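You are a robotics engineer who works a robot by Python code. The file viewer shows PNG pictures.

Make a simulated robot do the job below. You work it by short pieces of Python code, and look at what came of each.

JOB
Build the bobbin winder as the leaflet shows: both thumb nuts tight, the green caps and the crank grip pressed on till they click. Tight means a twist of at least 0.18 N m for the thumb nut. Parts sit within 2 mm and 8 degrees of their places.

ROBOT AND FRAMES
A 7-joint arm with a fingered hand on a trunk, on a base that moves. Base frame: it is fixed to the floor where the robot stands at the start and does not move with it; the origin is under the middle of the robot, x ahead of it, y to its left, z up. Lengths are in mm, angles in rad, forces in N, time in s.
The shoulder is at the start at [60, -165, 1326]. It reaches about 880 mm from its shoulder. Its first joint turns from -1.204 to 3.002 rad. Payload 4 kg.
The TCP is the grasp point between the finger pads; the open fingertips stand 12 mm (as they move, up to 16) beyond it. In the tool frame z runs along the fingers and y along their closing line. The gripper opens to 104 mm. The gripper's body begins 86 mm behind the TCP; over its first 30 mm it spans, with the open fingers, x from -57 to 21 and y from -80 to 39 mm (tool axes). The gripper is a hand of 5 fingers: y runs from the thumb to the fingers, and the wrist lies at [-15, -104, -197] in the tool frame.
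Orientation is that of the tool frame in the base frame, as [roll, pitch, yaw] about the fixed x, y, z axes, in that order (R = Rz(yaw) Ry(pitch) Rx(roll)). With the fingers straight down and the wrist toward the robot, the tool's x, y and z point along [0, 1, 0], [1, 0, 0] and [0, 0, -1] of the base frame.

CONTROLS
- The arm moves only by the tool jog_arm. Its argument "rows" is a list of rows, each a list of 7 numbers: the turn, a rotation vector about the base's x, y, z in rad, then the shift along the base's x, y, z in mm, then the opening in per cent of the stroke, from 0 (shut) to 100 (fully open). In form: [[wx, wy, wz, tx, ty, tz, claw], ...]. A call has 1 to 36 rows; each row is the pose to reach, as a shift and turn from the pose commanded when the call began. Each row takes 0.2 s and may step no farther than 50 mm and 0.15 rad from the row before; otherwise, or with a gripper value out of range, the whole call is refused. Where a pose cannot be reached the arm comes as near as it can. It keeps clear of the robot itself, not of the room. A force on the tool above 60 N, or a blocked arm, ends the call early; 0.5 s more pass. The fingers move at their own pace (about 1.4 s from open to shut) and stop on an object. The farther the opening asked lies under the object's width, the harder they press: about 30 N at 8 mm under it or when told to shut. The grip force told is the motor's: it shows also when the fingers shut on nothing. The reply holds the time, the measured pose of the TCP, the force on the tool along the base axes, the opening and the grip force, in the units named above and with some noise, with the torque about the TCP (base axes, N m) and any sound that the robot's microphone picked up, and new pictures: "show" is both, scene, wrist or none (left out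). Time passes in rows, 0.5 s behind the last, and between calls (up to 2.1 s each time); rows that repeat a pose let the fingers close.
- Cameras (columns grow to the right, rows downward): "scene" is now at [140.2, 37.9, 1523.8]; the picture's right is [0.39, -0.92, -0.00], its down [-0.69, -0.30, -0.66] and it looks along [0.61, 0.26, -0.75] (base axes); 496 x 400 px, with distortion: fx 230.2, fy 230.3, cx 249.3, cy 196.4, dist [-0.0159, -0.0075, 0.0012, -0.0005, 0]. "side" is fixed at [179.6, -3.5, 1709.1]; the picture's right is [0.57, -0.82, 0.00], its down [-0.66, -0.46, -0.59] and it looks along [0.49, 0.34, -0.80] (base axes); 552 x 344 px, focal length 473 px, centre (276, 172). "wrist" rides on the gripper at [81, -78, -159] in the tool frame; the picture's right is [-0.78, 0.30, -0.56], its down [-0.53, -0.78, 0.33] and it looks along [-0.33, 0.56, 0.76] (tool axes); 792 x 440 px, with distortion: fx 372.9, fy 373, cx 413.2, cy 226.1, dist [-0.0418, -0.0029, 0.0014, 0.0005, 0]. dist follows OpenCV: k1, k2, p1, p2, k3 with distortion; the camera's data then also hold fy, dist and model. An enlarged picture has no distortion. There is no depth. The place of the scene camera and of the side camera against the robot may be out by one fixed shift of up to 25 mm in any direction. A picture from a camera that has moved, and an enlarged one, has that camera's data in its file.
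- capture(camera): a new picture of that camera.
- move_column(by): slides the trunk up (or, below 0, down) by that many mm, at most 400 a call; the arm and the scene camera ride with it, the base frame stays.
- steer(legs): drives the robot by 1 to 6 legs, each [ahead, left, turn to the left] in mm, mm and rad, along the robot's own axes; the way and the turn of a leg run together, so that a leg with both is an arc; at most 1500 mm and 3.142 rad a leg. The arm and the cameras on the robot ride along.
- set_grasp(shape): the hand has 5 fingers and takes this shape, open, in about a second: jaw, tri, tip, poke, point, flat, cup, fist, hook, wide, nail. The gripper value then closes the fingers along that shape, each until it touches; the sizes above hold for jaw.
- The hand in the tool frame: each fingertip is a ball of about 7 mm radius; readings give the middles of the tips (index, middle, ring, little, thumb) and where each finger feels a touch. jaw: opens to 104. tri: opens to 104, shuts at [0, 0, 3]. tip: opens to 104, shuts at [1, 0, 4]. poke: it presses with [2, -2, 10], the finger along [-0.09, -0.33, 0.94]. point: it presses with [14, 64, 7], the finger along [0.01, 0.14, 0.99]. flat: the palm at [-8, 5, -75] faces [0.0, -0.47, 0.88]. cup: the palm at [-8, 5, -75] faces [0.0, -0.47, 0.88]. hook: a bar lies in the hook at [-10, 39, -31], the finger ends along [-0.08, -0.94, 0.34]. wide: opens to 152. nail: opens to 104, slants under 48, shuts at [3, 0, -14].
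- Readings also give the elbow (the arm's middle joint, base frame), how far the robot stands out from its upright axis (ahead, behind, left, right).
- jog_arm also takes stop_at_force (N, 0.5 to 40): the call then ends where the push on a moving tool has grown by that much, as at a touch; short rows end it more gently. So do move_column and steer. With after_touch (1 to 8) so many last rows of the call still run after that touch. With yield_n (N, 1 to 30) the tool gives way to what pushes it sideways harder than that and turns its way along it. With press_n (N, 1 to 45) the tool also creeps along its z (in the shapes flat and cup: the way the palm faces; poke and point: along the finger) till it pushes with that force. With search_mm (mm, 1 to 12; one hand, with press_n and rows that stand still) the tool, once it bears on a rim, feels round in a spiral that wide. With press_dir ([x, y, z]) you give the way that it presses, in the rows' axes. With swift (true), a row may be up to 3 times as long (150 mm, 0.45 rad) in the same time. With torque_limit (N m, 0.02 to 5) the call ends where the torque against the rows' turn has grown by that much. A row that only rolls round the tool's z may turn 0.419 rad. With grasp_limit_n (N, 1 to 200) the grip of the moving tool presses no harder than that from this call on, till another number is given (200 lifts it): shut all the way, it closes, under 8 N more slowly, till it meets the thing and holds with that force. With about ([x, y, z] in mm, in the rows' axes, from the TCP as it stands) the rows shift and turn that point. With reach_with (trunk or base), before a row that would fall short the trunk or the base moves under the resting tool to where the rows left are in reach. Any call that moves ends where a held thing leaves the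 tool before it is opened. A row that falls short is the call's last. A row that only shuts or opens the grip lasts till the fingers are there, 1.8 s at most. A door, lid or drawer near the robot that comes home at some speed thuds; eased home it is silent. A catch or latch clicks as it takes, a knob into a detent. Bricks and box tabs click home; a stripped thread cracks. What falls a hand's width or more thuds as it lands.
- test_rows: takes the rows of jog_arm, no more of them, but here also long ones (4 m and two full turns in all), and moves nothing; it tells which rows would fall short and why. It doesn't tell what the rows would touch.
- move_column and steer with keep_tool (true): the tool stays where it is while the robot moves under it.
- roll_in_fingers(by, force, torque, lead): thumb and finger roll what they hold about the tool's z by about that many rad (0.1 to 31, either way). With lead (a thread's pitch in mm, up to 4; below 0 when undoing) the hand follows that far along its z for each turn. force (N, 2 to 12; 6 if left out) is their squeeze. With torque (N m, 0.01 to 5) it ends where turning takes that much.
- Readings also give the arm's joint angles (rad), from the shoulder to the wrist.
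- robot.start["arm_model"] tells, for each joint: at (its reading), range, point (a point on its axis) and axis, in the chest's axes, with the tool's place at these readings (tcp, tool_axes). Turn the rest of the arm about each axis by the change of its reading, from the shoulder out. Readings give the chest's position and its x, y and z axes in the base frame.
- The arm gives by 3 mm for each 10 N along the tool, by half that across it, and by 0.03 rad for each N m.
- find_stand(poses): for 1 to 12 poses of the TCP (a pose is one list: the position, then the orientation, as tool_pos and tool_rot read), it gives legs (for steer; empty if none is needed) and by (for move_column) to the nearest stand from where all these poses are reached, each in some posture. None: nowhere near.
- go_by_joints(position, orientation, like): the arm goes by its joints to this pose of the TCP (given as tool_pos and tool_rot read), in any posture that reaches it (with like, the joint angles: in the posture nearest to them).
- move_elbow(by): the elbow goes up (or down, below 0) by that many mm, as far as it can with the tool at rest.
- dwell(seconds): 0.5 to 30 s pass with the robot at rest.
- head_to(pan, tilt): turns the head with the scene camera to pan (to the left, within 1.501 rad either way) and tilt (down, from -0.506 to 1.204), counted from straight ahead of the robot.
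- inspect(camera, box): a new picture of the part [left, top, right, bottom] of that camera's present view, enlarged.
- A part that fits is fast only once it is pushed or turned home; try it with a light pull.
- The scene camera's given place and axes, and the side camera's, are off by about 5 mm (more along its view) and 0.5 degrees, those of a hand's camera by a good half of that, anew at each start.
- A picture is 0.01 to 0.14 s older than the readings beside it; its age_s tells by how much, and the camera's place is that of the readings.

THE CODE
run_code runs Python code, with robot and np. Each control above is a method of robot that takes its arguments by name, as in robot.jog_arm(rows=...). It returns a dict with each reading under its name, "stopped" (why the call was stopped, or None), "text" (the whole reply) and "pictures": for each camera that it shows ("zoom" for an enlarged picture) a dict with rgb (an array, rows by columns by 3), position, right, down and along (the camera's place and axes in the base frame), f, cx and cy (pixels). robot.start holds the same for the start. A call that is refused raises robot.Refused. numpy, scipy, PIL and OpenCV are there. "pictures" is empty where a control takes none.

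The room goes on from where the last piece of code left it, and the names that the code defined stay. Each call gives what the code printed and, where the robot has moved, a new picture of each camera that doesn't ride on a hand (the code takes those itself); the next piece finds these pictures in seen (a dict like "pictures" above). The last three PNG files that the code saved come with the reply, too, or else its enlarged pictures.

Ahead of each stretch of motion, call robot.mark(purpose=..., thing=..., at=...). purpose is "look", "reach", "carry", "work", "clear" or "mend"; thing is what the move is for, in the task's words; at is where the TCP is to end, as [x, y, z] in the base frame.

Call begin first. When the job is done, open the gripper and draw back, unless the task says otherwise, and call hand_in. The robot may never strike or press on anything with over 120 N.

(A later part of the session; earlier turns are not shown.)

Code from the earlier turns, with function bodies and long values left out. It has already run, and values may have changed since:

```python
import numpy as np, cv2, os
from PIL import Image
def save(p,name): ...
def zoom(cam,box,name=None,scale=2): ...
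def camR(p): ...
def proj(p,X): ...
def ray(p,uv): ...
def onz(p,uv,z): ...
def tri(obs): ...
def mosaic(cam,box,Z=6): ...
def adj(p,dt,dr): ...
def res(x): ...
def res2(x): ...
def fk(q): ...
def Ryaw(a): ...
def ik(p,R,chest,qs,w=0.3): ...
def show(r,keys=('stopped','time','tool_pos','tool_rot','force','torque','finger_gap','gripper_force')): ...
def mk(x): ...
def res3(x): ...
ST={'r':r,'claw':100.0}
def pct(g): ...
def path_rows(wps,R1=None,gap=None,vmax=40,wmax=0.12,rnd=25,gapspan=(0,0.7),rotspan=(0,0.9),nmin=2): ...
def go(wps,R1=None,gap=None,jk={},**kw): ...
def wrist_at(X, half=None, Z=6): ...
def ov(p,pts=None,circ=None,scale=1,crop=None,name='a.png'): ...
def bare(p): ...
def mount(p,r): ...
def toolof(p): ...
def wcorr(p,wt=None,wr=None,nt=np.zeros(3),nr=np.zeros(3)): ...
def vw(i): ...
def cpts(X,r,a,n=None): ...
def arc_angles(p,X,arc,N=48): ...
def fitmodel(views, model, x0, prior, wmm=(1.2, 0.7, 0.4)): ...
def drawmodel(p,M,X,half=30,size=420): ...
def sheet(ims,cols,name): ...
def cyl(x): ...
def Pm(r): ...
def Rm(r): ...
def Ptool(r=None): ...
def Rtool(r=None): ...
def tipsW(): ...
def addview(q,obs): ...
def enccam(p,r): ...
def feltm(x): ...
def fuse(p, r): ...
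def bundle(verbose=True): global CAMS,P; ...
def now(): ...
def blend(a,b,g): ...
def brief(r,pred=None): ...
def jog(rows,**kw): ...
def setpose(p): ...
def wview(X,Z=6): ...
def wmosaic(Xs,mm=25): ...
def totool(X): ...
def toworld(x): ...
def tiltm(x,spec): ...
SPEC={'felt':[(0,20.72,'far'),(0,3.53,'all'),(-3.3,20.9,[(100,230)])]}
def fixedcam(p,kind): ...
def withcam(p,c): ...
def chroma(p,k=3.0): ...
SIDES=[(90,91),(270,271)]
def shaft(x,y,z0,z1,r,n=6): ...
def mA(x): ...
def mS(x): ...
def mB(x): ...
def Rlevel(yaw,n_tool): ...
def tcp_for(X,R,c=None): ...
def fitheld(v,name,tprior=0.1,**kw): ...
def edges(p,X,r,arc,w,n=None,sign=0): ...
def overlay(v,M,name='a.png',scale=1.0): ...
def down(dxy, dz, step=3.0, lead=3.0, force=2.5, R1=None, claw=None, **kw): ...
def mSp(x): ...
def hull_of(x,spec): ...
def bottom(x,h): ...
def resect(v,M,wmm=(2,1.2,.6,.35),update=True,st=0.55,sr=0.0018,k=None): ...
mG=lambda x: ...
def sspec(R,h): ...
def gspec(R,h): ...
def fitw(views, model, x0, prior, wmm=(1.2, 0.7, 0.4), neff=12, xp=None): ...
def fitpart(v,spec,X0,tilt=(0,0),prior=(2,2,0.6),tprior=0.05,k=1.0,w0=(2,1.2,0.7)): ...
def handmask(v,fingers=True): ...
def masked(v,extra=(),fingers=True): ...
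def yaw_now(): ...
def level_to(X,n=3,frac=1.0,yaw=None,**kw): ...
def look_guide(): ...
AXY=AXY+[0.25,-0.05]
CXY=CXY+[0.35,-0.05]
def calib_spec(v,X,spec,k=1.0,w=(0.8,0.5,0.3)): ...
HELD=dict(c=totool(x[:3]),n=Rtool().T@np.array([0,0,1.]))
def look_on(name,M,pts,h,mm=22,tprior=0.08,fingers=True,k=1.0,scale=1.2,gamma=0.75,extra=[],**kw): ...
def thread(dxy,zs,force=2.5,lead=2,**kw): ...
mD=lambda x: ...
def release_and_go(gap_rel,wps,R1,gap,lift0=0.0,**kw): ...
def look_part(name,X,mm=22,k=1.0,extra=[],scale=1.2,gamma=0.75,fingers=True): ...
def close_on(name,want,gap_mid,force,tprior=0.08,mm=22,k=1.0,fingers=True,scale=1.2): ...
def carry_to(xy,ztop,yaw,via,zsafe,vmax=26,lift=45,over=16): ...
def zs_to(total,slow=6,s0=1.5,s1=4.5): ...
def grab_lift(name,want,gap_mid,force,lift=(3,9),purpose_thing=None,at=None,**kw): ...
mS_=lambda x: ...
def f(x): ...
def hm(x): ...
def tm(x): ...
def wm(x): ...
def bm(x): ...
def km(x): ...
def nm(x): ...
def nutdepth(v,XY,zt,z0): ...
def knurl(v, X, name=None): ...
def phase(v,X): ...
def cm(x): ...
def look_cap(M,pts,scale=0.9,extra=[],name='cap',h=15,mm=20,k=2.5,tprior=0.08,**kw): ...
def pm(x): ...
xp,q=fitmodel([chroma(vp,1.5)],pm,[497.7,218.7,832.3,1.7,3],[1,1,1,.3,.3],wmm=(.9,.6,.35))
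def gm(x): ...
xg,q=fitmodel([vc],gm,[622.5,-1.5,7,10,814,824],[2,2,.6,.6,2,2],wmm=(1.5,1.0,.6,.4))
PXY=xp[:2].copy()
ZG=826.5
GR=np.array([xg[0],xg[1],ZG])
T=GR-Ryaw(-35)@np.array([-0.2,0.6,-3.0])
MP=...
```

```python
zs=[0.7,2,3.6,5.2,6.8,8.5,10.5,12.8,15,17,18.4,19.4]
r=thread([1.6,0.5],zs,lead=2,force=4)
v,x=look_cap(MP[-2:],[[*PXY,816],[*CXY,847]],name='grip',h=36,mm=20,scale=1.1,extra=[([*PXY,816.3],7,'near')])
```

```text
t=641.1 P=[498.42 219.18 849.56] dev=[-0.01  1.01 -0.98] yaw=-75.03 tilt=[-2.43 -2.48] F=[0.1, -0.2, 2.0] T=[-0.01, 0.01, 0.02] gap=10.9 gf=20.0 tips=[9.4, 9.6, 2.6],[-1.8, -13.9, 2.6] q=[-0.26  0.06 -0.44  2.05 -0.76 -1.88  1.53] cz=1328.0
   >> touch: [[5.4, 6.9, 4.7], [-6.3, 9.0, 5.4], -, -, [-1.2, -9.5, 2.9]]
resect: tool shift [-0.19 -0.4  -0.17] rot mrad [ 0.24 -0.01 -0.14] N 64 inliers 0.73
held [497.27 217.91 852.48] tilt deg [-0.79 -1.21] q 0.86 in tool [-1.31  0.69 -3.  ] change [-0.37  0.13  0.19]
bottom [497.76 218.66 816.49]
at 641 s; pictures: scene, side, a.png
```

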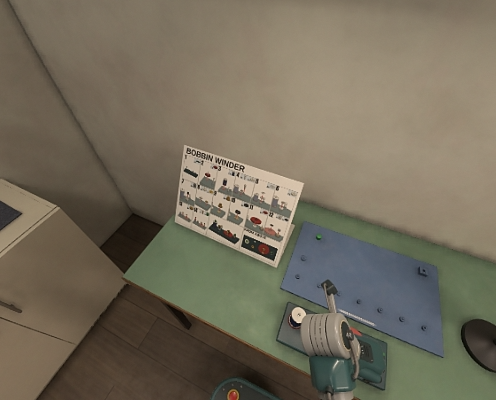

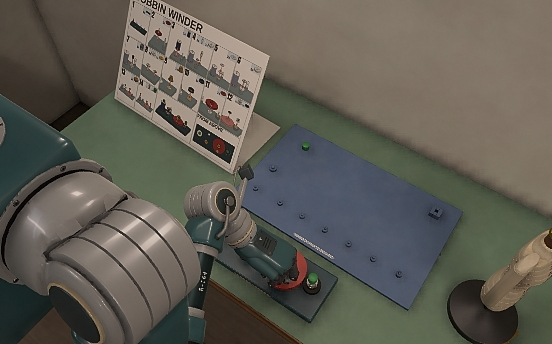

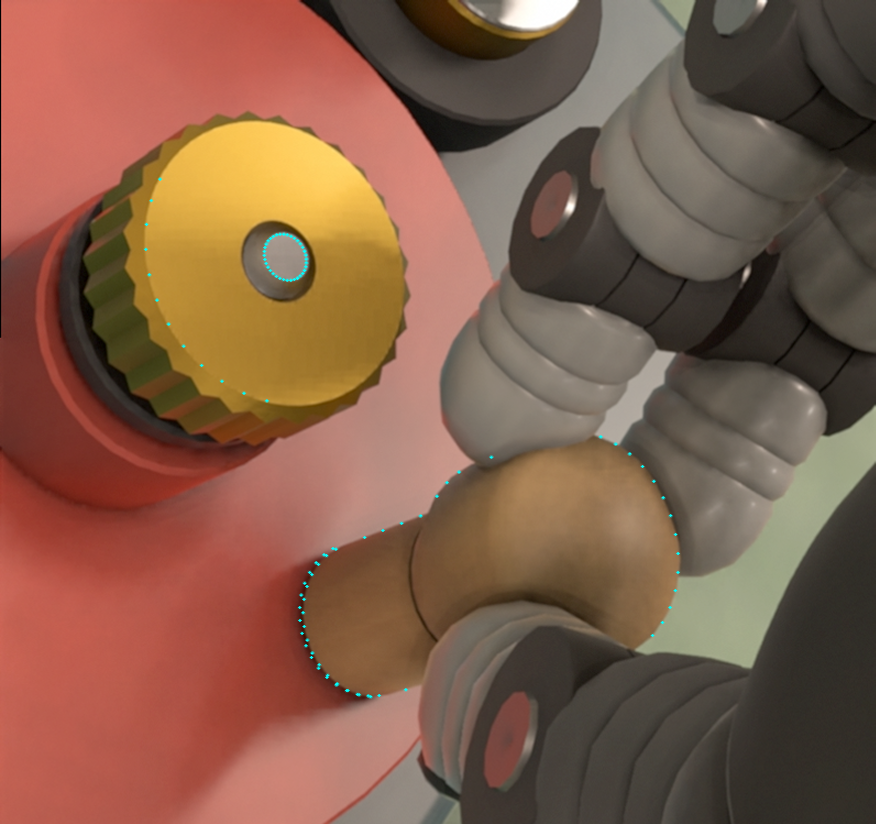

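```python
robot.mark(purpose='work',thing='press the crank grip on till it clicks',at=[498.2,218.8,848.6])
r=thread([0.1,0.1],list(np.arange(1,7.1,1.0)),lead=2,force=16)
ST['pose']=now()
v,x=look_cap(MP[-2:],[[*PXY,816],[*CXY,847]],name='grip',h=36,mm=20,scale=0.9,extra=[([*PXY,816.3],7,'near')])
```

```text
t=642.8 P=[496.53 219.04 847.57] dev=[-1.8   0.16  5.18] yaw=-75.16 tilt=[-2.19 -2.53] F=[-6.5, -0.3, 12.6] T=[-0.01, 0.02, 0.01] gap=9.1 gf=19.9 tips=[8.4, 14.3, 3.4],[1.0, -10.8, 2.1] q=[-0.26  0.06 -0.44  2.04 -0.76 -1.88  1.54] cz=1328.1
   >> touch: [[7.5, 10.9, 4.6], [-6.1, 2.1, 3.9], -, -, [1.4, -6.9, 2.6]]
   >> heard: snap
resect: tool shift [-0.11  0.1  -0.46] rot mrad [0.2  0.09 0.04] N 64 inliers 0.53
held [499.49 217.15 850.18] tilt deg [ 1.59 -1.62] q 0.8 in tool [ 2.32  2.8  -3.09] change [ 3.63  2.12 -0.09]
bottom [498.49 218.17 814.21]
at 643 s; pictures: scene, side, a.png
```

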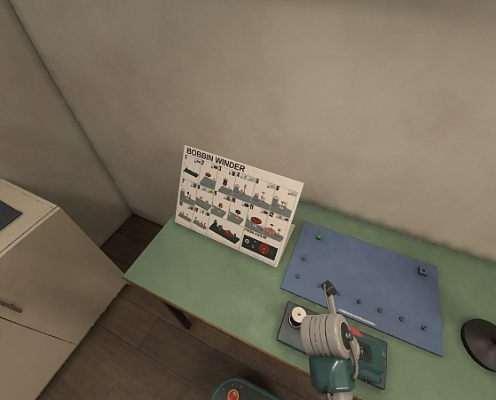

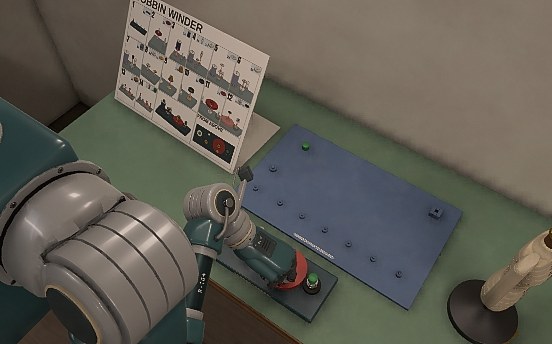

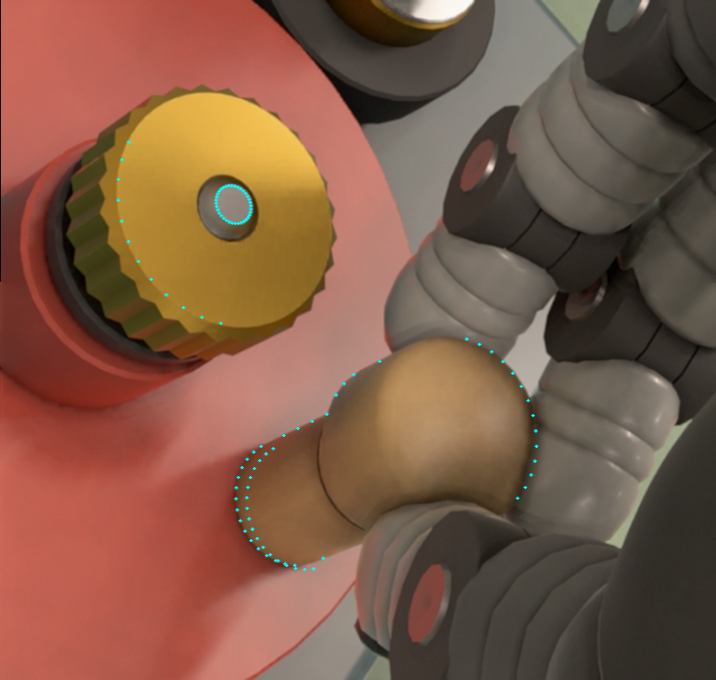

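```python
robot.mark(purpose='work',thing='light pull on the crank grip',at=[498,219,851.5])
r=jog([[0,0,0,0,0,z,0] for z in (2.8,5.6,7.6,9.0,9.0,9.0,9.0)])
ST['pose']=now(); HELD['c']=totool([*PXY,852.3]); HELD['n']=Rtool().T@np.array([0,0,1.])
v,x=look_cap(MP[-2:],[[*PXY,816],[*CXY,847]],name='grip',h=36,mm=20,scale=0.9,extra=[([*PXY,816.3],7,'near')],prior=(1,1,1.5))
```

```text
t=644.9 P=[495.56 219.09 850.44] dev=[-0.85 -0.05 -5.67] yaw=-75.23 tilt=[-2.71 -2.63] F=[-6.0, -2.9, -0.1] T=[0.03, 0.0, -0.06] gap=1.2 gf=20.0 tips=[14.8, 7.8, 3.4],[-3.4, -11.1, 3.0] q=[-0.26  0.06 -0.44  2.05 -0.76 -1.89  1.53] cz=1328.7
   >> mean force: [-6.46, -1.5, -1.13]
   >> touch: [[12.6, 4.3, 2.6], -, -, -, [-2.5, -6.9, 2.8]]
resect: tool shift [-0.52 -0.34 -0.08] rot mrad [ 0.19 -0.02 -0.13] N 64 inliers 0.41
held [498.73 218.52 849.72] tilt deg [0.7  2.03] q 0.74 in tool [3.54 1.14 0.48] change [ 1.64 -0.1   2.41]
bottom [498.29 217.24 813.74]
at 645 s; pictures: scene, side, a.png
```

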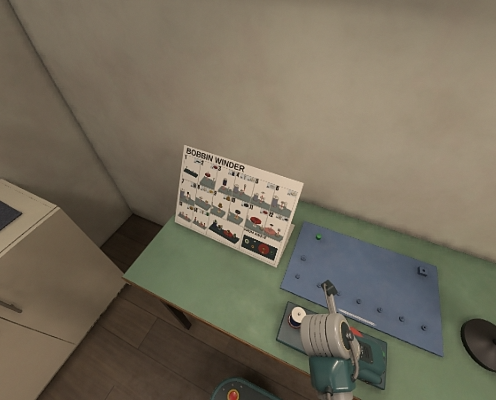

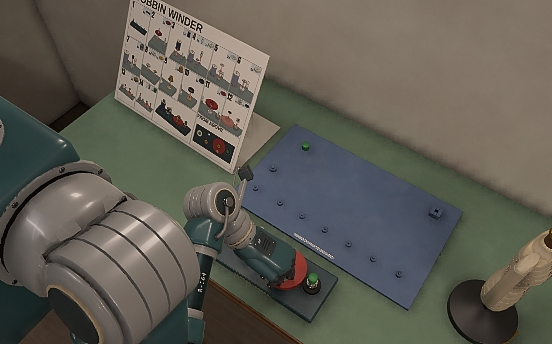

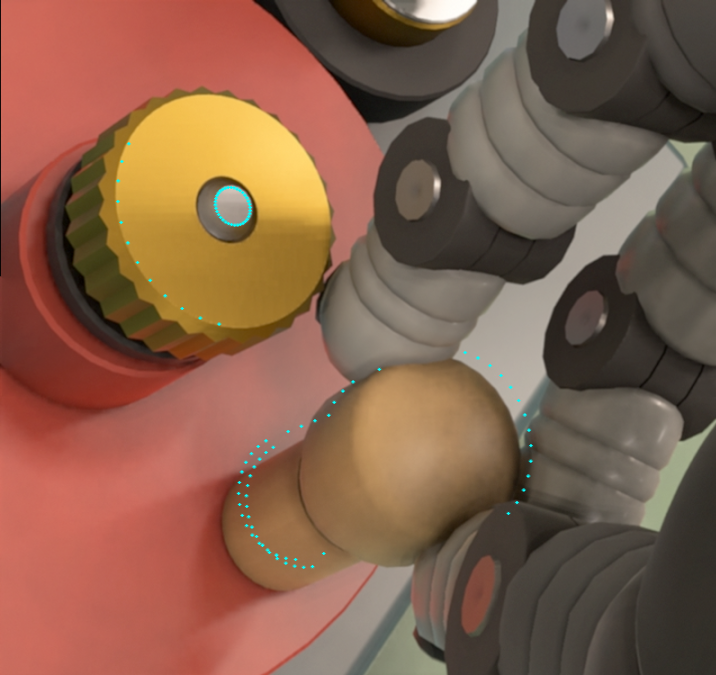

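```python
robot.mark(purpose='mend',thing='take a fresh light hold of the crank grip for the pull',at=[498,221,849.5])
r=jog([[0,0,0,0,0,-1,pct(29)],[0,0,0,0,0,-2,pct(29)]])
ST['pose']=now(); HELD['c']=totool([497.9,221.5,852.0]); HELD['n']=Rtool().T@np.array([0,0,1.])
SPEC['grip2']=[(790.9-ZG,7.0,[(100,260)])]+[(z-ZG,7.0,SIDES) for z in (795,799,803)]+[(813.31-ZG,9.47,[(105,135),(225,255)]),(823.85-ZG,9.22,[(-80,80)])]+[(z-ZG,9.47,SIDES) for z in (815,818.5,822)]
v,x=look_cap(MP[-2:],[[*PXY,816],[*CXY,847]],name='grip2',h=36,mm=22,scale=0.9,prior=(2,2,0.8),tprior=0.04); print(ST['r']['fingertips'])
```

```text
t=645.8 P=[499.27 220.96 849.2 ] dev=[4.23 2.22 0.84] yaw=-75.00 tilt=[-2.42 -2.46] F=[-1.2, -0.2, -0.4] T=[-0.01, -0.01, 0.0] gap=10.9 gf=0.1 tips=[14.6, 11.4, 3.9],[-6.1, -17.4, 3.1] q=[-0.26  0.06 -0.44  2.05 -0.76 -1.88  1.53] cz=1328.8
   >> touch: [-, -, -, -, [-1.0, -12.4, 2.9]]
resect: tool shift [-0.1  -1.13  0.32] rot mrad [ 0.22 -0.19 -0.39] N 64 inliers 0.58
held [497.39 221.68 853.31] tilt deg [-0.68 -3.46] q 0.64 in tool [-1.44 -2.13 -3.79] change [-0.11 -1.34 -1.02]
bottom [497.82 223.85 817.38]
[[14.6, 11.4, 3.9], [-8.4, 7.5, 0.5], [-24.9, -5.1, -64.5], [-37.0, -6.2, -69.9], [-6.1, -17.4, 3.1]]
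at 646 s; pictures: scene, side, a.png
```

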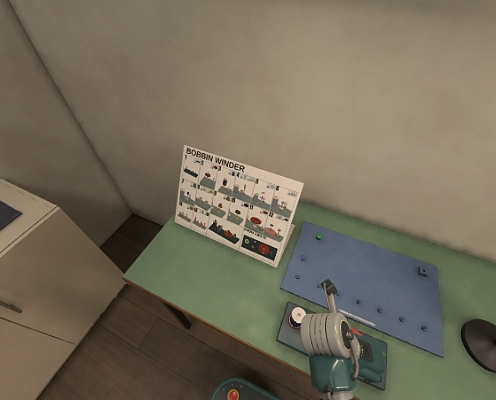

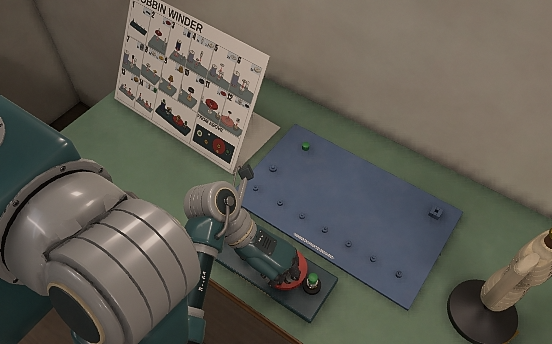

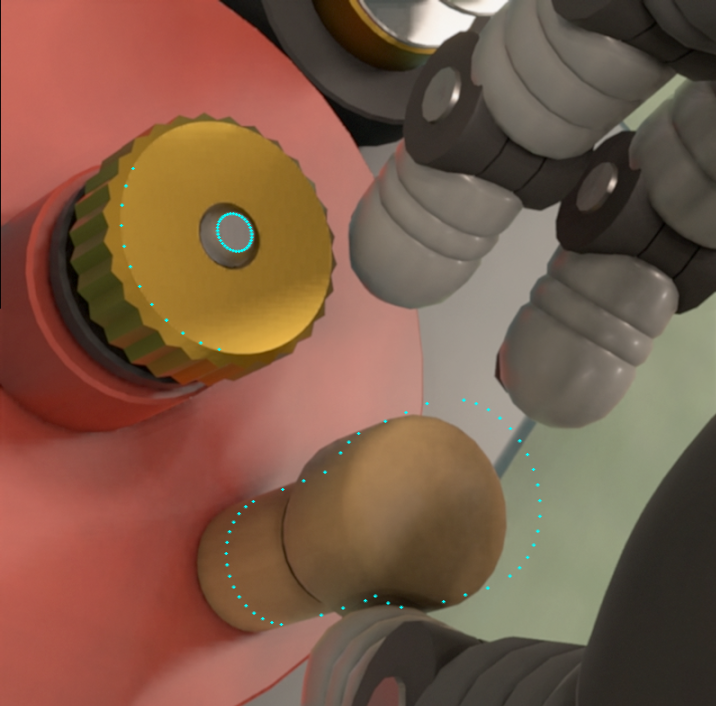

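```python
vc=chroma(v,2.5); best=None
for a in np.arange(0,22,2.0):
    X0=np.r_[CXY+33.6*np.array([-np.cos(np.radians(a)),np.sin(np.radians(a))]),851.8]
    xx,q=fitpart(v,SPEC['grip2'],X0,tprior=0.03,k=2.5,prior=(1,1,0.8))
    print(a,np.round(xx[:3],2),np.round(np.degrees(xx[3:]),1),round(q,2))
    if best is None or q>best[1]: best=(xx,q)
x=best[0]; b=bottom(x,36); print('bottom',b,'radius',np.hypot(*(b[:2]-CXY)),'angle',np.degrees(np.arctan2(b[1]-CXY[1],b[0]-CXY[0])),'in tool',totool(x[:3])); overlay(v,tiltm(x,SPEC['grip2']),'a.png',0.9)
```

```text
0.0 [496.31 219.26 853.28] [-0.5 -2.4] 0.5
2.0 [497.29 221.55 852.8 ] [-0.5 -2.2] 0.75
4.0 [497.91 223.05 851.91] [-1.6 -3.3] 0.75
6.0 [498.91 225.14 851.49] [-0.6 -1. ] 0.94
8.0 [499.   225.28 851.67] [-0.5 -0.9] 0.94
10.0 [499.1  225.45 851.87] [-0.4 -0.8] 0.94
12.0 [499.18 225.58 852.04] [-0.4 -0.7] 0.94
14.0 [499.28 225.75 852.24] [-0.3 -0.6] 0.95
16.0 [499.36 225.88 852.41] [-0.3 -0.5] 0.95
18.0 [500.91 228.76 851.53] [-0. -0.] 0.69
20.0 [500.13 230.47 851.95] [0.7 1. ] 0.56
bottom [499.47 226.12 816.24] radius 32.772176016304236 angle 167.36776006735252 in tool [ 1.48 -5.6  -2.97]
at 646 s; pictures: a.png
```

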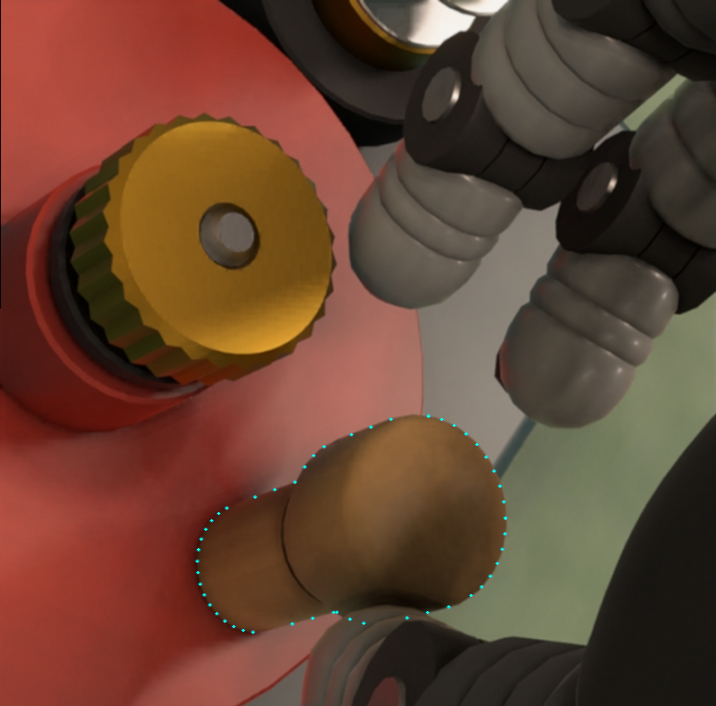

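```python
Xg=np.array([499.15,225.55,852.0]); d=Rtool()@(totool(Xg)-np.array([0.0,0.3,-3.4])); print(d)
r=jog([[0,0,0,*(d*0.6),pct(28)],[0,0,0,*d,pct(22)],[0,0,0,*d,0]],grasp_limit_n=7)
HELD['c']=totool(Xg); HELD['n']=Rtool().T@np.array([0,0,1.])
v,x=look_cap(MP[-2:],[[*PXY,816],[*CXY,847]],name='grip',h=36,mm=22,scale=0.9,prior=(1.5,1.5,0.4),tprior=0.02); print(ST['r']['fingertips'])
```

```text
[-0.25  5.86 -0.93]
t=648.3 P=[499.51 226.11 848.35] dev=[ 1.16  0.82 -0.5 ] yaw=-74.99 tilt=[-2.39 -2.46] F=[0.4, -0.5, -0.6] T=[-0.04, -0.01, -0.02] gap=9.7 gf=6.0 tips=[9.1, 12.4, 4.1],[0.5, -15.3, 3.3] q=[-0.26  0.04 -0.45  2.04 -0.77 -1.88  1.54] cz=1329.0
   >> touch: [[5.4, 6.8, 4.5], [-4.2, 7.4, 3.2], -, -, [-0.1, -9.2, 4.2]]
resect: tool shift [-0.4  -0.52  0.01] rot mrad [ 0.24 -0.08 -0.21] N 64 inliers 0.66
held [499.24 225.27 851.92] tilt deg [-0.31 -0.87] q 0.88 in tool [-0.14  0.44 -3.55] change [ 0.53 -0.11  0.05]
bottom [499.43 225.82 815.93]
[[9.1, 12.4, 4.1], [-9.1, 11.0, 4.3], [-24.6, -7.6, -60.1], [-35.4, -8.6, -65.5], [0.5, -15.3, 3.3]]
at 648 s; pictures: scene, side, a.png
```

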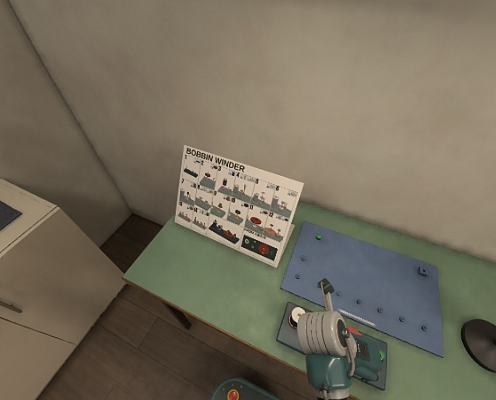

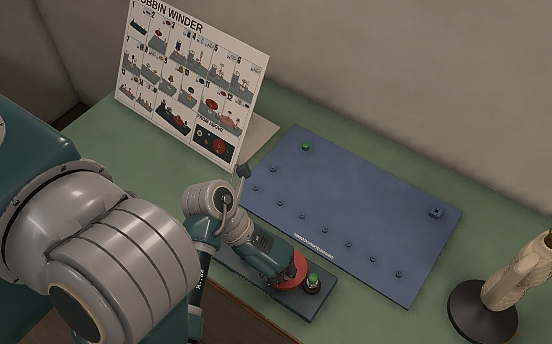

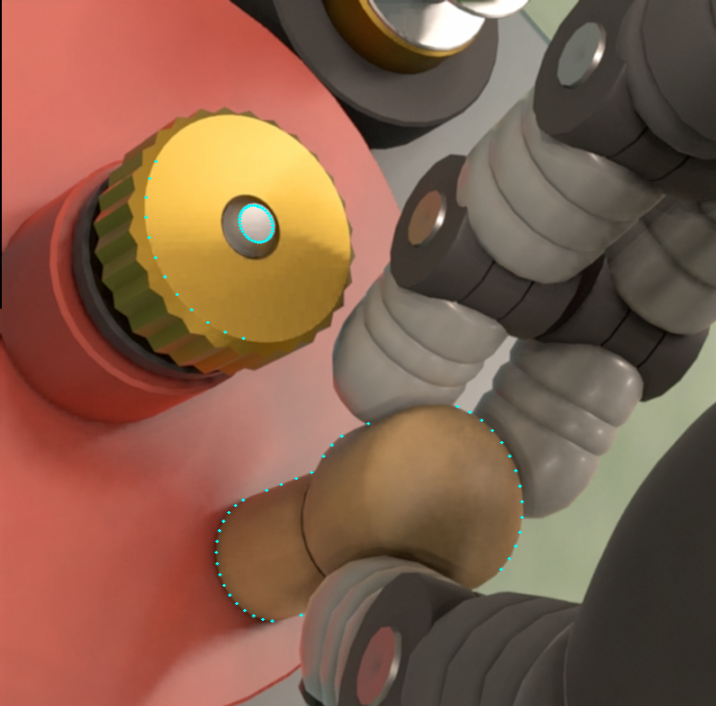

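```python
robot.mark(purpose='work',thing='turn the crank to the front and pull lightly on its grip',at=[498.3,218.9,850])
r=jog([[0,0,0,-0.35,-2,0,0],[0,0,0,-0.62,-4.6,0,0],[0,0,0,-0.72,-6.6,0,0],[0,0,0,-0.72,-6.6,1.5,0],[0,0,0,-0.72,-6.6,3,0],[0,0,0,-0.72,-6.6,3,0],[0,0,0,-0.72,-6.6,3,0]])
ST['pose']=now()
v,x=look_cap(MP[-2:],[[*PXY,816],[*CXY,847]],name='grip',h=36,mm=22,scale=0.9,prior=(1.5,1.5,1.0),tprior=0.03); b=bottom(x,36); print('angle',np.degrees(np.arctan2(b[1]-CXY[1],b[0]-CXY[0])))
```

```text
t=649.8 P=[498.79 219.14 850.94] dev=[ 0.79  0.32 -0.83] yaw=-74.96 tilt=[-2.42 -2.46] F=[0.4, 0.9, -2.2] T=[0.02, 0.02, 0.03] gap=9.8 gf=7.1 tips=[9.1, 12.4, 4.1],[-0.4, -15.8, 3.4] q=[-0.26  0.05 -0.44  2.05 -0.76 -1.88  1.52] cz=1329.0
   >> mean force: [0.57, 0.52, -2.14]
   >> touch: [[5.7, 7.8, 4.0], [-5.1, 6.6, 4.4], -, -, [-0.3, -8.9, 4.2]]
resect: tool shift [-0.51 -0.58  0.03] rot mrad [ 0.22 -0.07 -0.2 ] N 64 inliers 0.53
held [499.17 218.44 853.82] tilt deg [ 1.36 -2.21] q 0.88 in tool [ 0.23  0.49 -3.27] change [0.37 0.05 0.28]
bottom [498.31 219.82 817.86]
angle 178.4928855760102
at 650 s; pictures: scene, side, a.png
```

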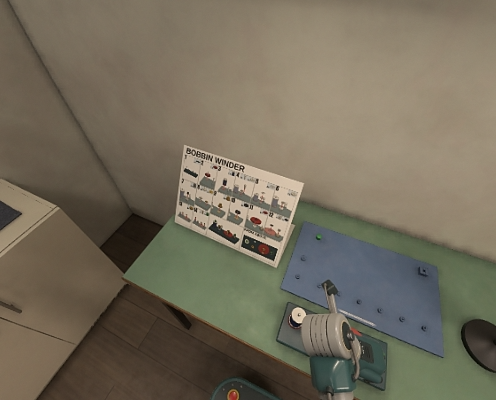

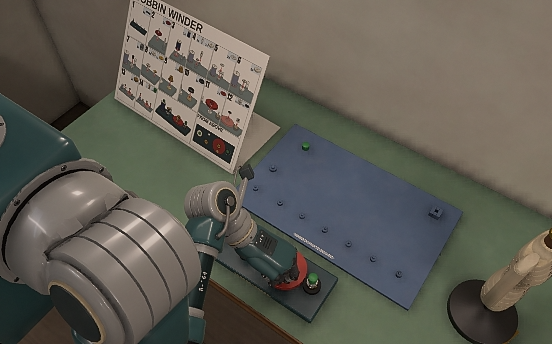

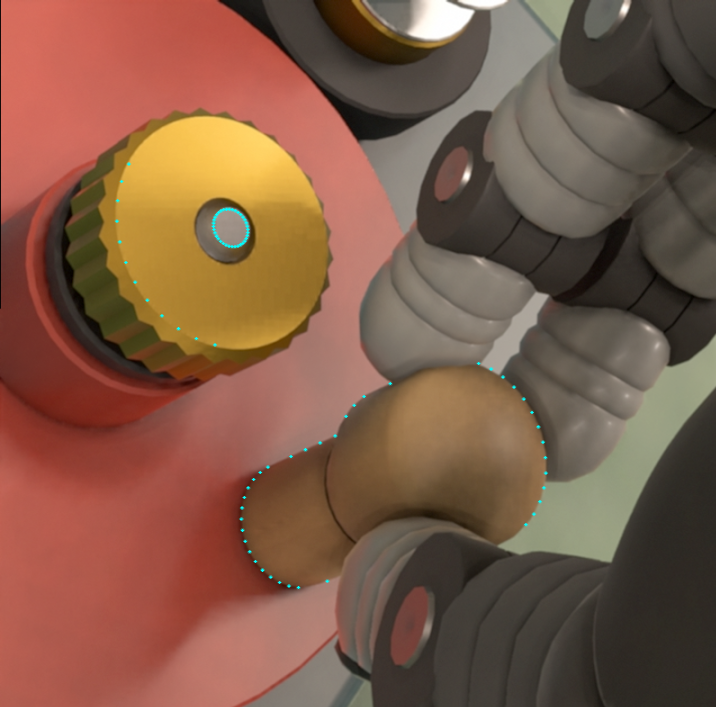

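```python
robot.mark(purpose='clear',thing='crank grip',at=[498.3,218.6,880])
r=jog([[0,0,0,0,0,-1.6,0],[0,0,0,0,0,-2.8,0],[0,0,0,0,0,-2.8,pct(29)]])
r=jog([[0,0,0,0,0,0.5,pct(29)]]) if r['finger_gap']<22 else r
C1=np.array([835.7,362.8,805.5]); R1=Ryaw(32); T=C1-R1@np.array([-0.2,0.6,3.0]); p=Ptool()
rows=path_rows([p+[0,0,36],[660,285,890],T+[0,0,40],T],R1,gap=29,vmax=34,wmax=0.135,rnd=20,rotspan=(0.07,0.85))
print(len(rows),robot.test_rows(rows=rows)['text'])
robot.mark(purpose='reach',thing='green cap for A',at=list(map(float,T-[0,0,4])))
r=jog(rows)
SPEC['cap0']=[(-1.2,8.87,[(-85,85)]),(-14.6,9.02,[(100,240)]),(-1.2,8.67,[(120,240)])]+[(z,9.02,SIDES) for z in (-4,-6,-8,-10,-12)]
v,x=look_part('cap0',C1,mm=24,k=2.5,gamma=0.7,fingers=False); print(ST['r']['fingertips'])
```

```text
t=651.9 P=[498.95 218.78 848.11] dev=[0.54 0.14 0.7 ] yaw=-74.94 tilt=[-2.39 -2.45] F=[-0.2, -0.6, 0.5] T=[0.0, -0.03, 0.03] gap=26.9 gf=0.2 tips=[9.0, 21.1, 4.5],[-0.1, -22.6, 2.9] q=[-0.26  0.06 -0.44  2.05 -0.75 -1.88  1.54] cz=1329.3
26 every row is in reach
fingertips at the last pose, as now bent (base frame): [[848.0, 382.0, 805.0], [858.0, 367.0, 805.0], [842.0, 338.0, 866.0], [848.0, 328.0, 872.0], [815.0, 351.0, 806.0]]
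t=658.1 P=[834.86 363.23 808.77] dev=[-0.45  1.17  0.54] yaw=31.84 tilt=[-0.08  0.05] F=[-0.2, -1.1, 0.0] T=[-0.03, 0.02, -0.02] gap=27.1 gf=0.1 tips=[9.0, 21.1, 4.5],[-0.1, -22.6, 2.9] q=[ 0.65  0.16 -0.7   0.97  0.59 -0.79 -0.13] cz=1329.3
part [835.9  362.49 805.5 ] 0.93 in tool [-1.18  0.49  3.27] tips mid [ 4.45 -0.75  3.7 ]
[[9.0, 21.1, 4.5], [-9.1, 21.5, 4.4], [-25.4, -6.0, -54.6], [-35.8, -9.2, -60.9], [-0.1, -22.6, 2.9]]
at 658 s; pictures: scene, side, a.png
```

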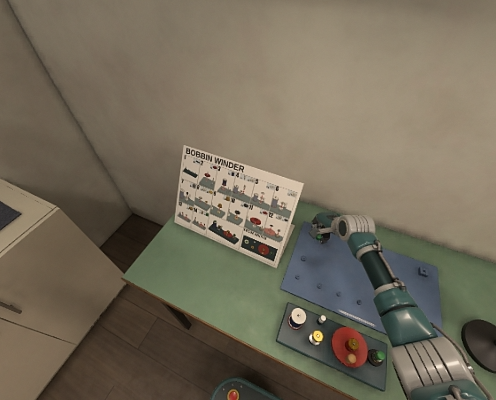

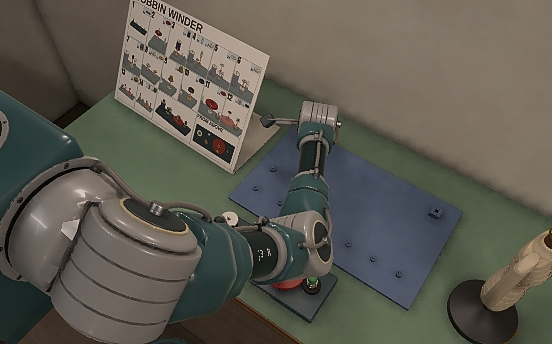

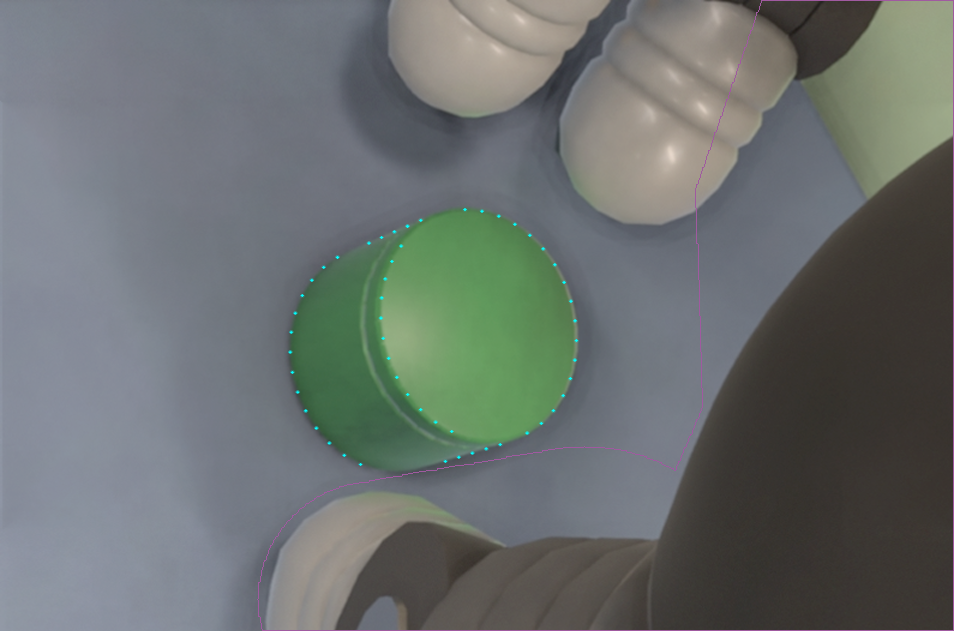

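```python
X=toworld(HELD['c']); d=Rtool()@(HELD['c']-np.array([-0.1,0.6,-0.8]))
r=jog([[0,0,0,*(d*0.6),pct(26)],[0,0,0,*d,pct(21)],[0,0,0,*d,0]],grasp_limit_n=13)
HELD.update(c=totool(X),n=Rtool().T@np.array([0,0,1.]))
v,x=look_cap([],[],scale=0.9,tprior=0.05)
if np.hypot(*x[3:])<0.12 and 'touch' in r['text']:
    robot.mark(purpose='carry',thing='green cap onto pin A',at=[536,364,874.5])
    r=jog([[0,0,0,0,0,z,0] for z in (3,9)])
    v,x=look_cap([],[],scale=1.1)
```

```text
t=659.8 P=[835.48 361.98 804.55] dev=[ 0.29 -0.55 -0.29] yaw=31.77 tilt=[-0.13  0.05] F=[0.3, -0.2, 0.4] T=[0.01, -0.02, -0.02] gap=11.2 gf=12.9 tips=[8.0, 12.0, 3.2],[0.3, -13.0, 2.5] q=[ 0.65  0.15 -0.7   0.94  0.59 -0.78 -0.14] cz=1329.2
   >> touch: [[5.5, 9.1, 3.4], [-4.7, 8.0, 4.1], -, -, [0.4, -7.9, 2.9]]
held [834.5  363.   806.08] tilt deg [-0.25  1.18] q 0.95 in tool [ 1.39 -0.3  -1.52] change [ 1.18 -0.92 -0.58]
bottom [834.56 362.69 791.08]
t=660.7 P=[835.58 361.91 813.59] dev=[ 0.19 -0.16  0.07] yaw=31.77 tilt=[-0.16  0.06] F=[0.9, 0.1, 0.3] T=[0.0, 0.01, -0.01] gap=11.3 gf=13.1 tips=[9.8, 12.7, 4.5],[0.0, -13.1, 1.6] q=[ 0.65  0.16 -0.7   0.98  0.59 -0.81 -0.13] cz=1329.3
   >> touch: [[6.7, 8.4, 2.7], [-5.0, 7.6, 3.3], -, -, [0.0, -6.9, 1.4]]
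held [835.61 363.48 815.62] tilt deg [0.21 0.69] q 0.94 in tool [ 1.33  0.85 -2.03] change [-0.06  1.16 -0.51]
bottom [835.55 363.3  800.63]
at 661 s; pictures: scene, side, a.png
```

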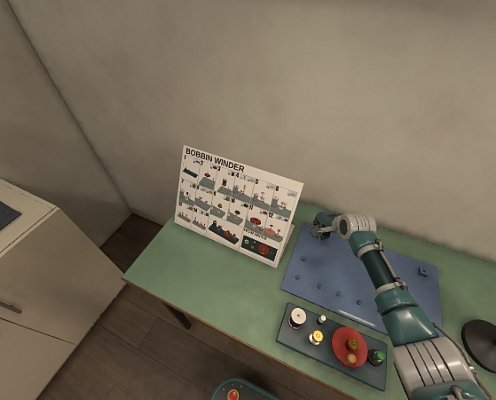

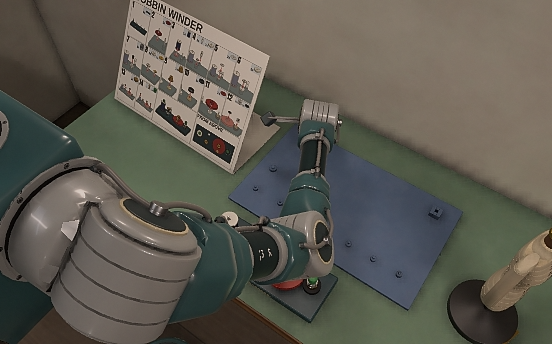

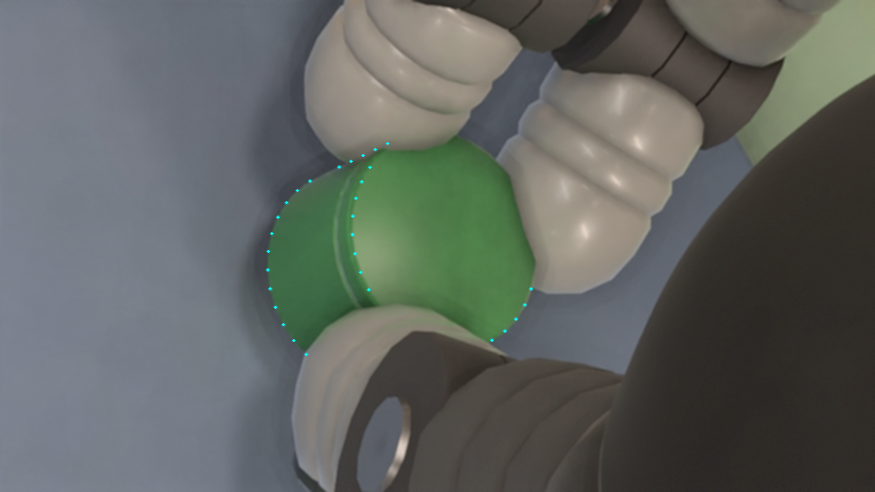

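```python
cam=np.array([81,-78,-159.]); c=HELD['c']; HELD['c']=cam+(c-cam)*(-1.1-cam[2])/(c[2]-cam[2]); print(HELD['c'])
r=carry_to(AXY,890.2,15,[680,363],900,vmax=30,lift=50,over=12)
MAc=[([*AXY,859.0],18.96,[(60,280)]),([*AXY,859.5],3.4,[(110,250)])]+shaft(*AXY,861.5,865,2.15,3)
v,x=look_cap(MAc,[[*AXY,859],[*AXY,840]],mm=22,scale=1.3,prior=(2,2,0.15))
```

```text
[ 0.85  1.32 -1.1 ]
t=664.5 P=[534.88 362.91 889.86] dev=[-0.64  0.23  1.57] yaw=15.07 tilt=[0.3  0.75] F=[0.6, 0.9, -0.6] T=[-0.01, 0.04, -0.02] gap=11.0 gf=13.4 tips=[8.9, 12.3, 3.8],[0.0, -13.1, 1.6] q=[-0.08  0.42 -0.76  2.23 -0.12 -1.32  0.63] cz=1329.0
   >> touch: [[6.3, 9.4, 2.4], [-5.7, 7.1, 2.7], -, -, [0.7, -6.9, 2.9]]
resect: tool shift [ 0.17 -0.5   0.25] rot mrad [-0.16  0.26 -0.01] N 33 inliers 0.76
held [535.1  363.48 891.22] tilt deg [-6.13 -3.94] q 0.79 in tool [ 1.03  0.33 -1.1 ] change [ 0.18 -0.99  0.  ]
bottom [536.69 364.5  876.34]
at 665 s; pictures: scene, side, a.png
```

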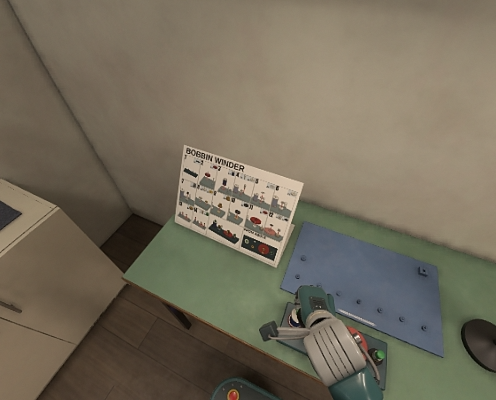

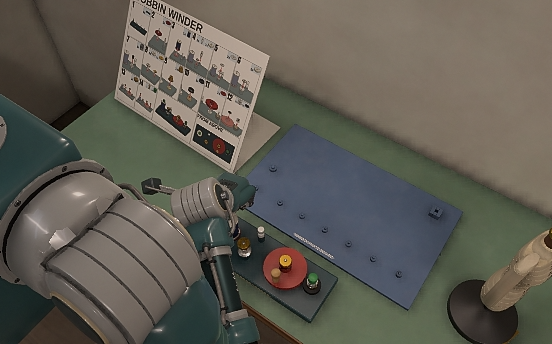

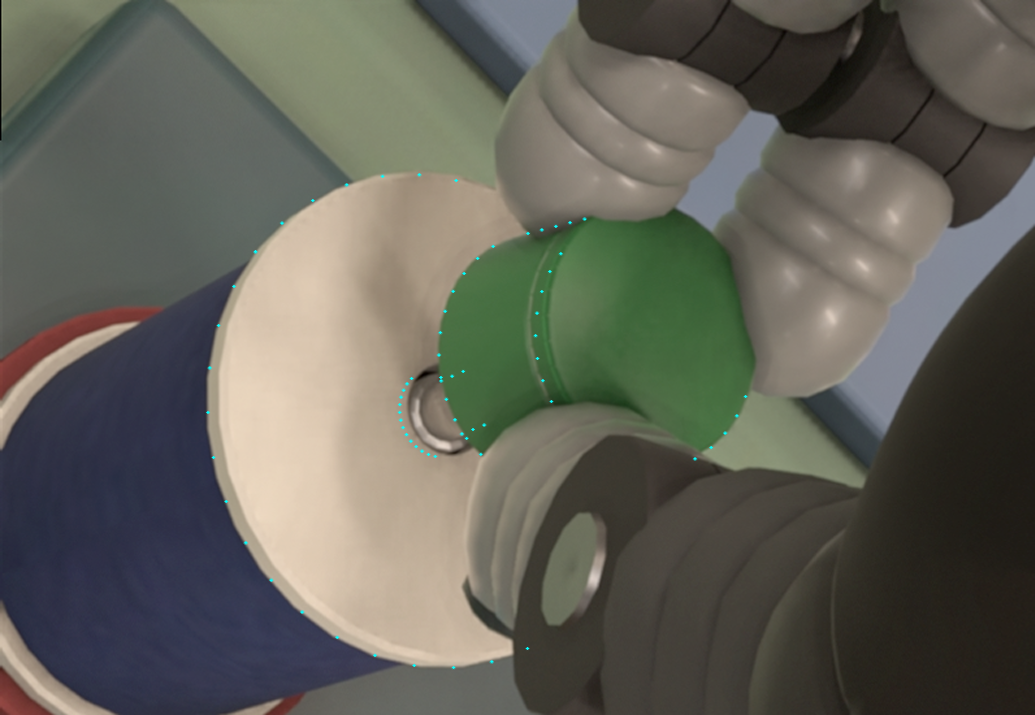

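```python
v=wmosaic([toworld(HELD['c']),[*AXY,859]],22)
n=Rtool()@HELD['n']; x=np.r_[toworld(HELD['c']),0,0]
# pin shoulder and spool hole in this view
vm=masked(v,[hull_of(x,SPEC['cap'])],fingers=False)
def am(x): return [([x[0],x[1],859.5],3.5,[(75,275)]),([x[0],x[1],859.5],18.55,[(95,265)]),([x[0],x[1],859.0],18.96,[(45,85)])]
xa,q=fitmodel([chroma(vm,1.0)],am,[AXY[0]+0.3,AXY[1]-0.5],[1,1],wmm=(.6,.4,.25)); print('spool centre in this view',xa,q)
im=overlay(dict(v,mask=None),am(xa)+[([*xa,859.4],2.95,'near'),([*xa,859.6],2.15,'near')],None,4.0); u=(proj(v,[[*xa,859.5]])[0]*4).astype(int); Image.fromarray(im[u[1]-260:u[1]+260,u[0]-300:u[0]+300]).save('b.png')
SPEC['capS']=[(-1.2,8.87,[(-85,-45),(22,45)]),(-14.6,9.02,[(100,220)])]+[(z,9.02,[(90,91)]) for z in (-10.5,-12,-13.5)]
for t0 in ([0,0],[-0.06,-0.04]):
    xx,q=fitpart(dict(v,mask=None),SPEC['capS'],x[:3],tilt=t0,tprior=0.08,k=2.5,prior=(2,2,0.15)); print(xx[:3],np.degrees(xx[3:]),q,bottom(xx,15))
overlay(dict(v,mask=None),tiltm(xx,SPEC['capS']+[(-1.2,8.67,[(120,200)])]),'a.png',1.6)
```

```text
spool centre in this view [536.54 363.93] 0.7407407407407407
[536.29 363.34 891.25] [ 0.63 -4.88] 0.9642857142857143 [536.12 364.62 876.31]
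[536.25 363.35 891.25] [ 0.4  -4.84] 0.9642857142857143 [536.14 364.61 876.31]
at 665 s; pictures: b.png, a.png
```

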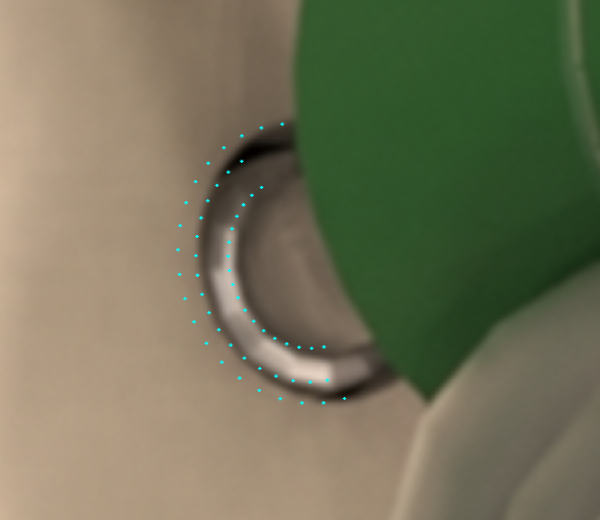

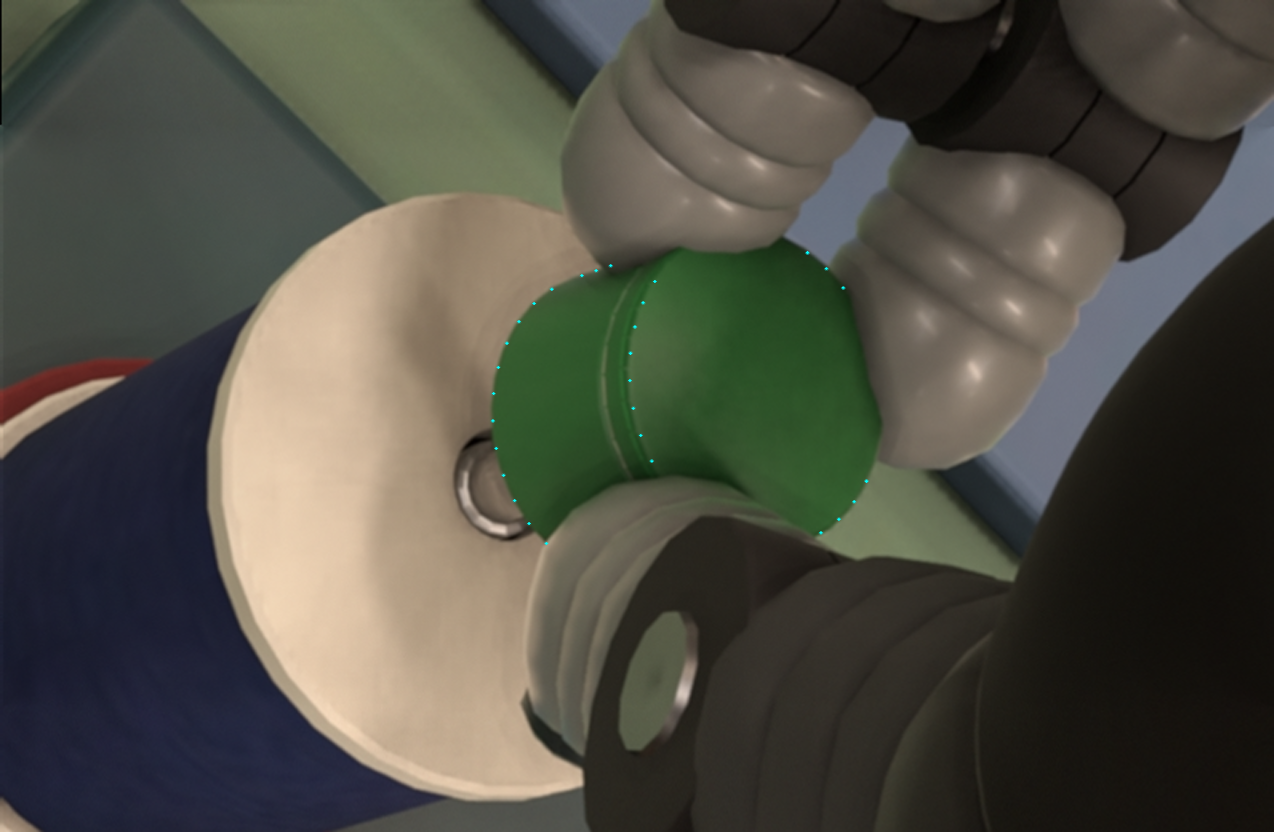

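```python
n=np.r_[xx[3:],1]; n/=np.linalg.norm(n); HELD.update(c=totool(xx[:3]),n=Rtool().T@n)
sh=np.array([536.7,363.85])-AXY; ST['pose']=(Ptool()-np.r_[sh,0],Rtool())
r=level_to([*AXY,888.2],n=3,frac=0.95)
MAc=[([*AXY,859.45],3.05,[(105,255)]),([*AXY,859.6],2.15,[(105,255)])]
v,x=look_cap([],[[*AXY,859]],name='capS',mm=22,scale=1.3,prior=(2,2,0.15))
vm=masked(v,[hull_of(x,SPEC['cap'])],fingers=False)
def am2(x): return [([x[0],x[1],859.5],18.55,[(95,265)]),([x[0],x[1],859.0],18.96,[(45,85)]),([x[0],x[1],858.0],18.96,[(120,240)])]
xa2,q=fitmodel([chroma(vm,1.0)],am2,AXY+(xa-np.array([536.7,363.85])),[1,1],wmm=(1.0,.6,.35,.25)); print('spool',xa2,q,'-> pin',xa2+np.array([536.7,363.85])-xa)
overlay(dict(v,mask=None),am2(xa2)+tiltm(x,SPEC['capS'])+[([*(xa2+np.array([536.7,363.85])-xa),859.4],2.95,'near')],'a.png',1.4)
```

```text
t=665.4 P=[534.75 362.59 887.51] dev=[-0.62 -0.67  0.76] yaw=15.14 tilt=[ 0.79 -3.81] F=[-0.8, -0.5, 0.3] T=[0.0, 0.0, 0.0] gap=11.0 gf=12.8 tips=[8.9, 12.3, 3.8],[0.0, -13.1, 1.6] q=[-0.06  0.39 -0.8   2.21 -0.2  -1.39  0.61] cz=1329.0
   >> touch: [[5.7, 9.3, 3.1], [-6.1, 7.2, 2.6], -, -, [-0.1, -6.8, 2.2]]
held [536.18 363.48 888.58] tilt deg [ 1.24 -0.6 ] q 0.97 in tool [ 0.41  1.61 -1.11] change [-0.2   0.2   0.02]
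bottom [535.86 363.63 873.59]
spool [535.7  364.43] 0.6590909090909091 -> pin [535.86 364.35]
at 665 s; pictures: scene, side, a.png
```

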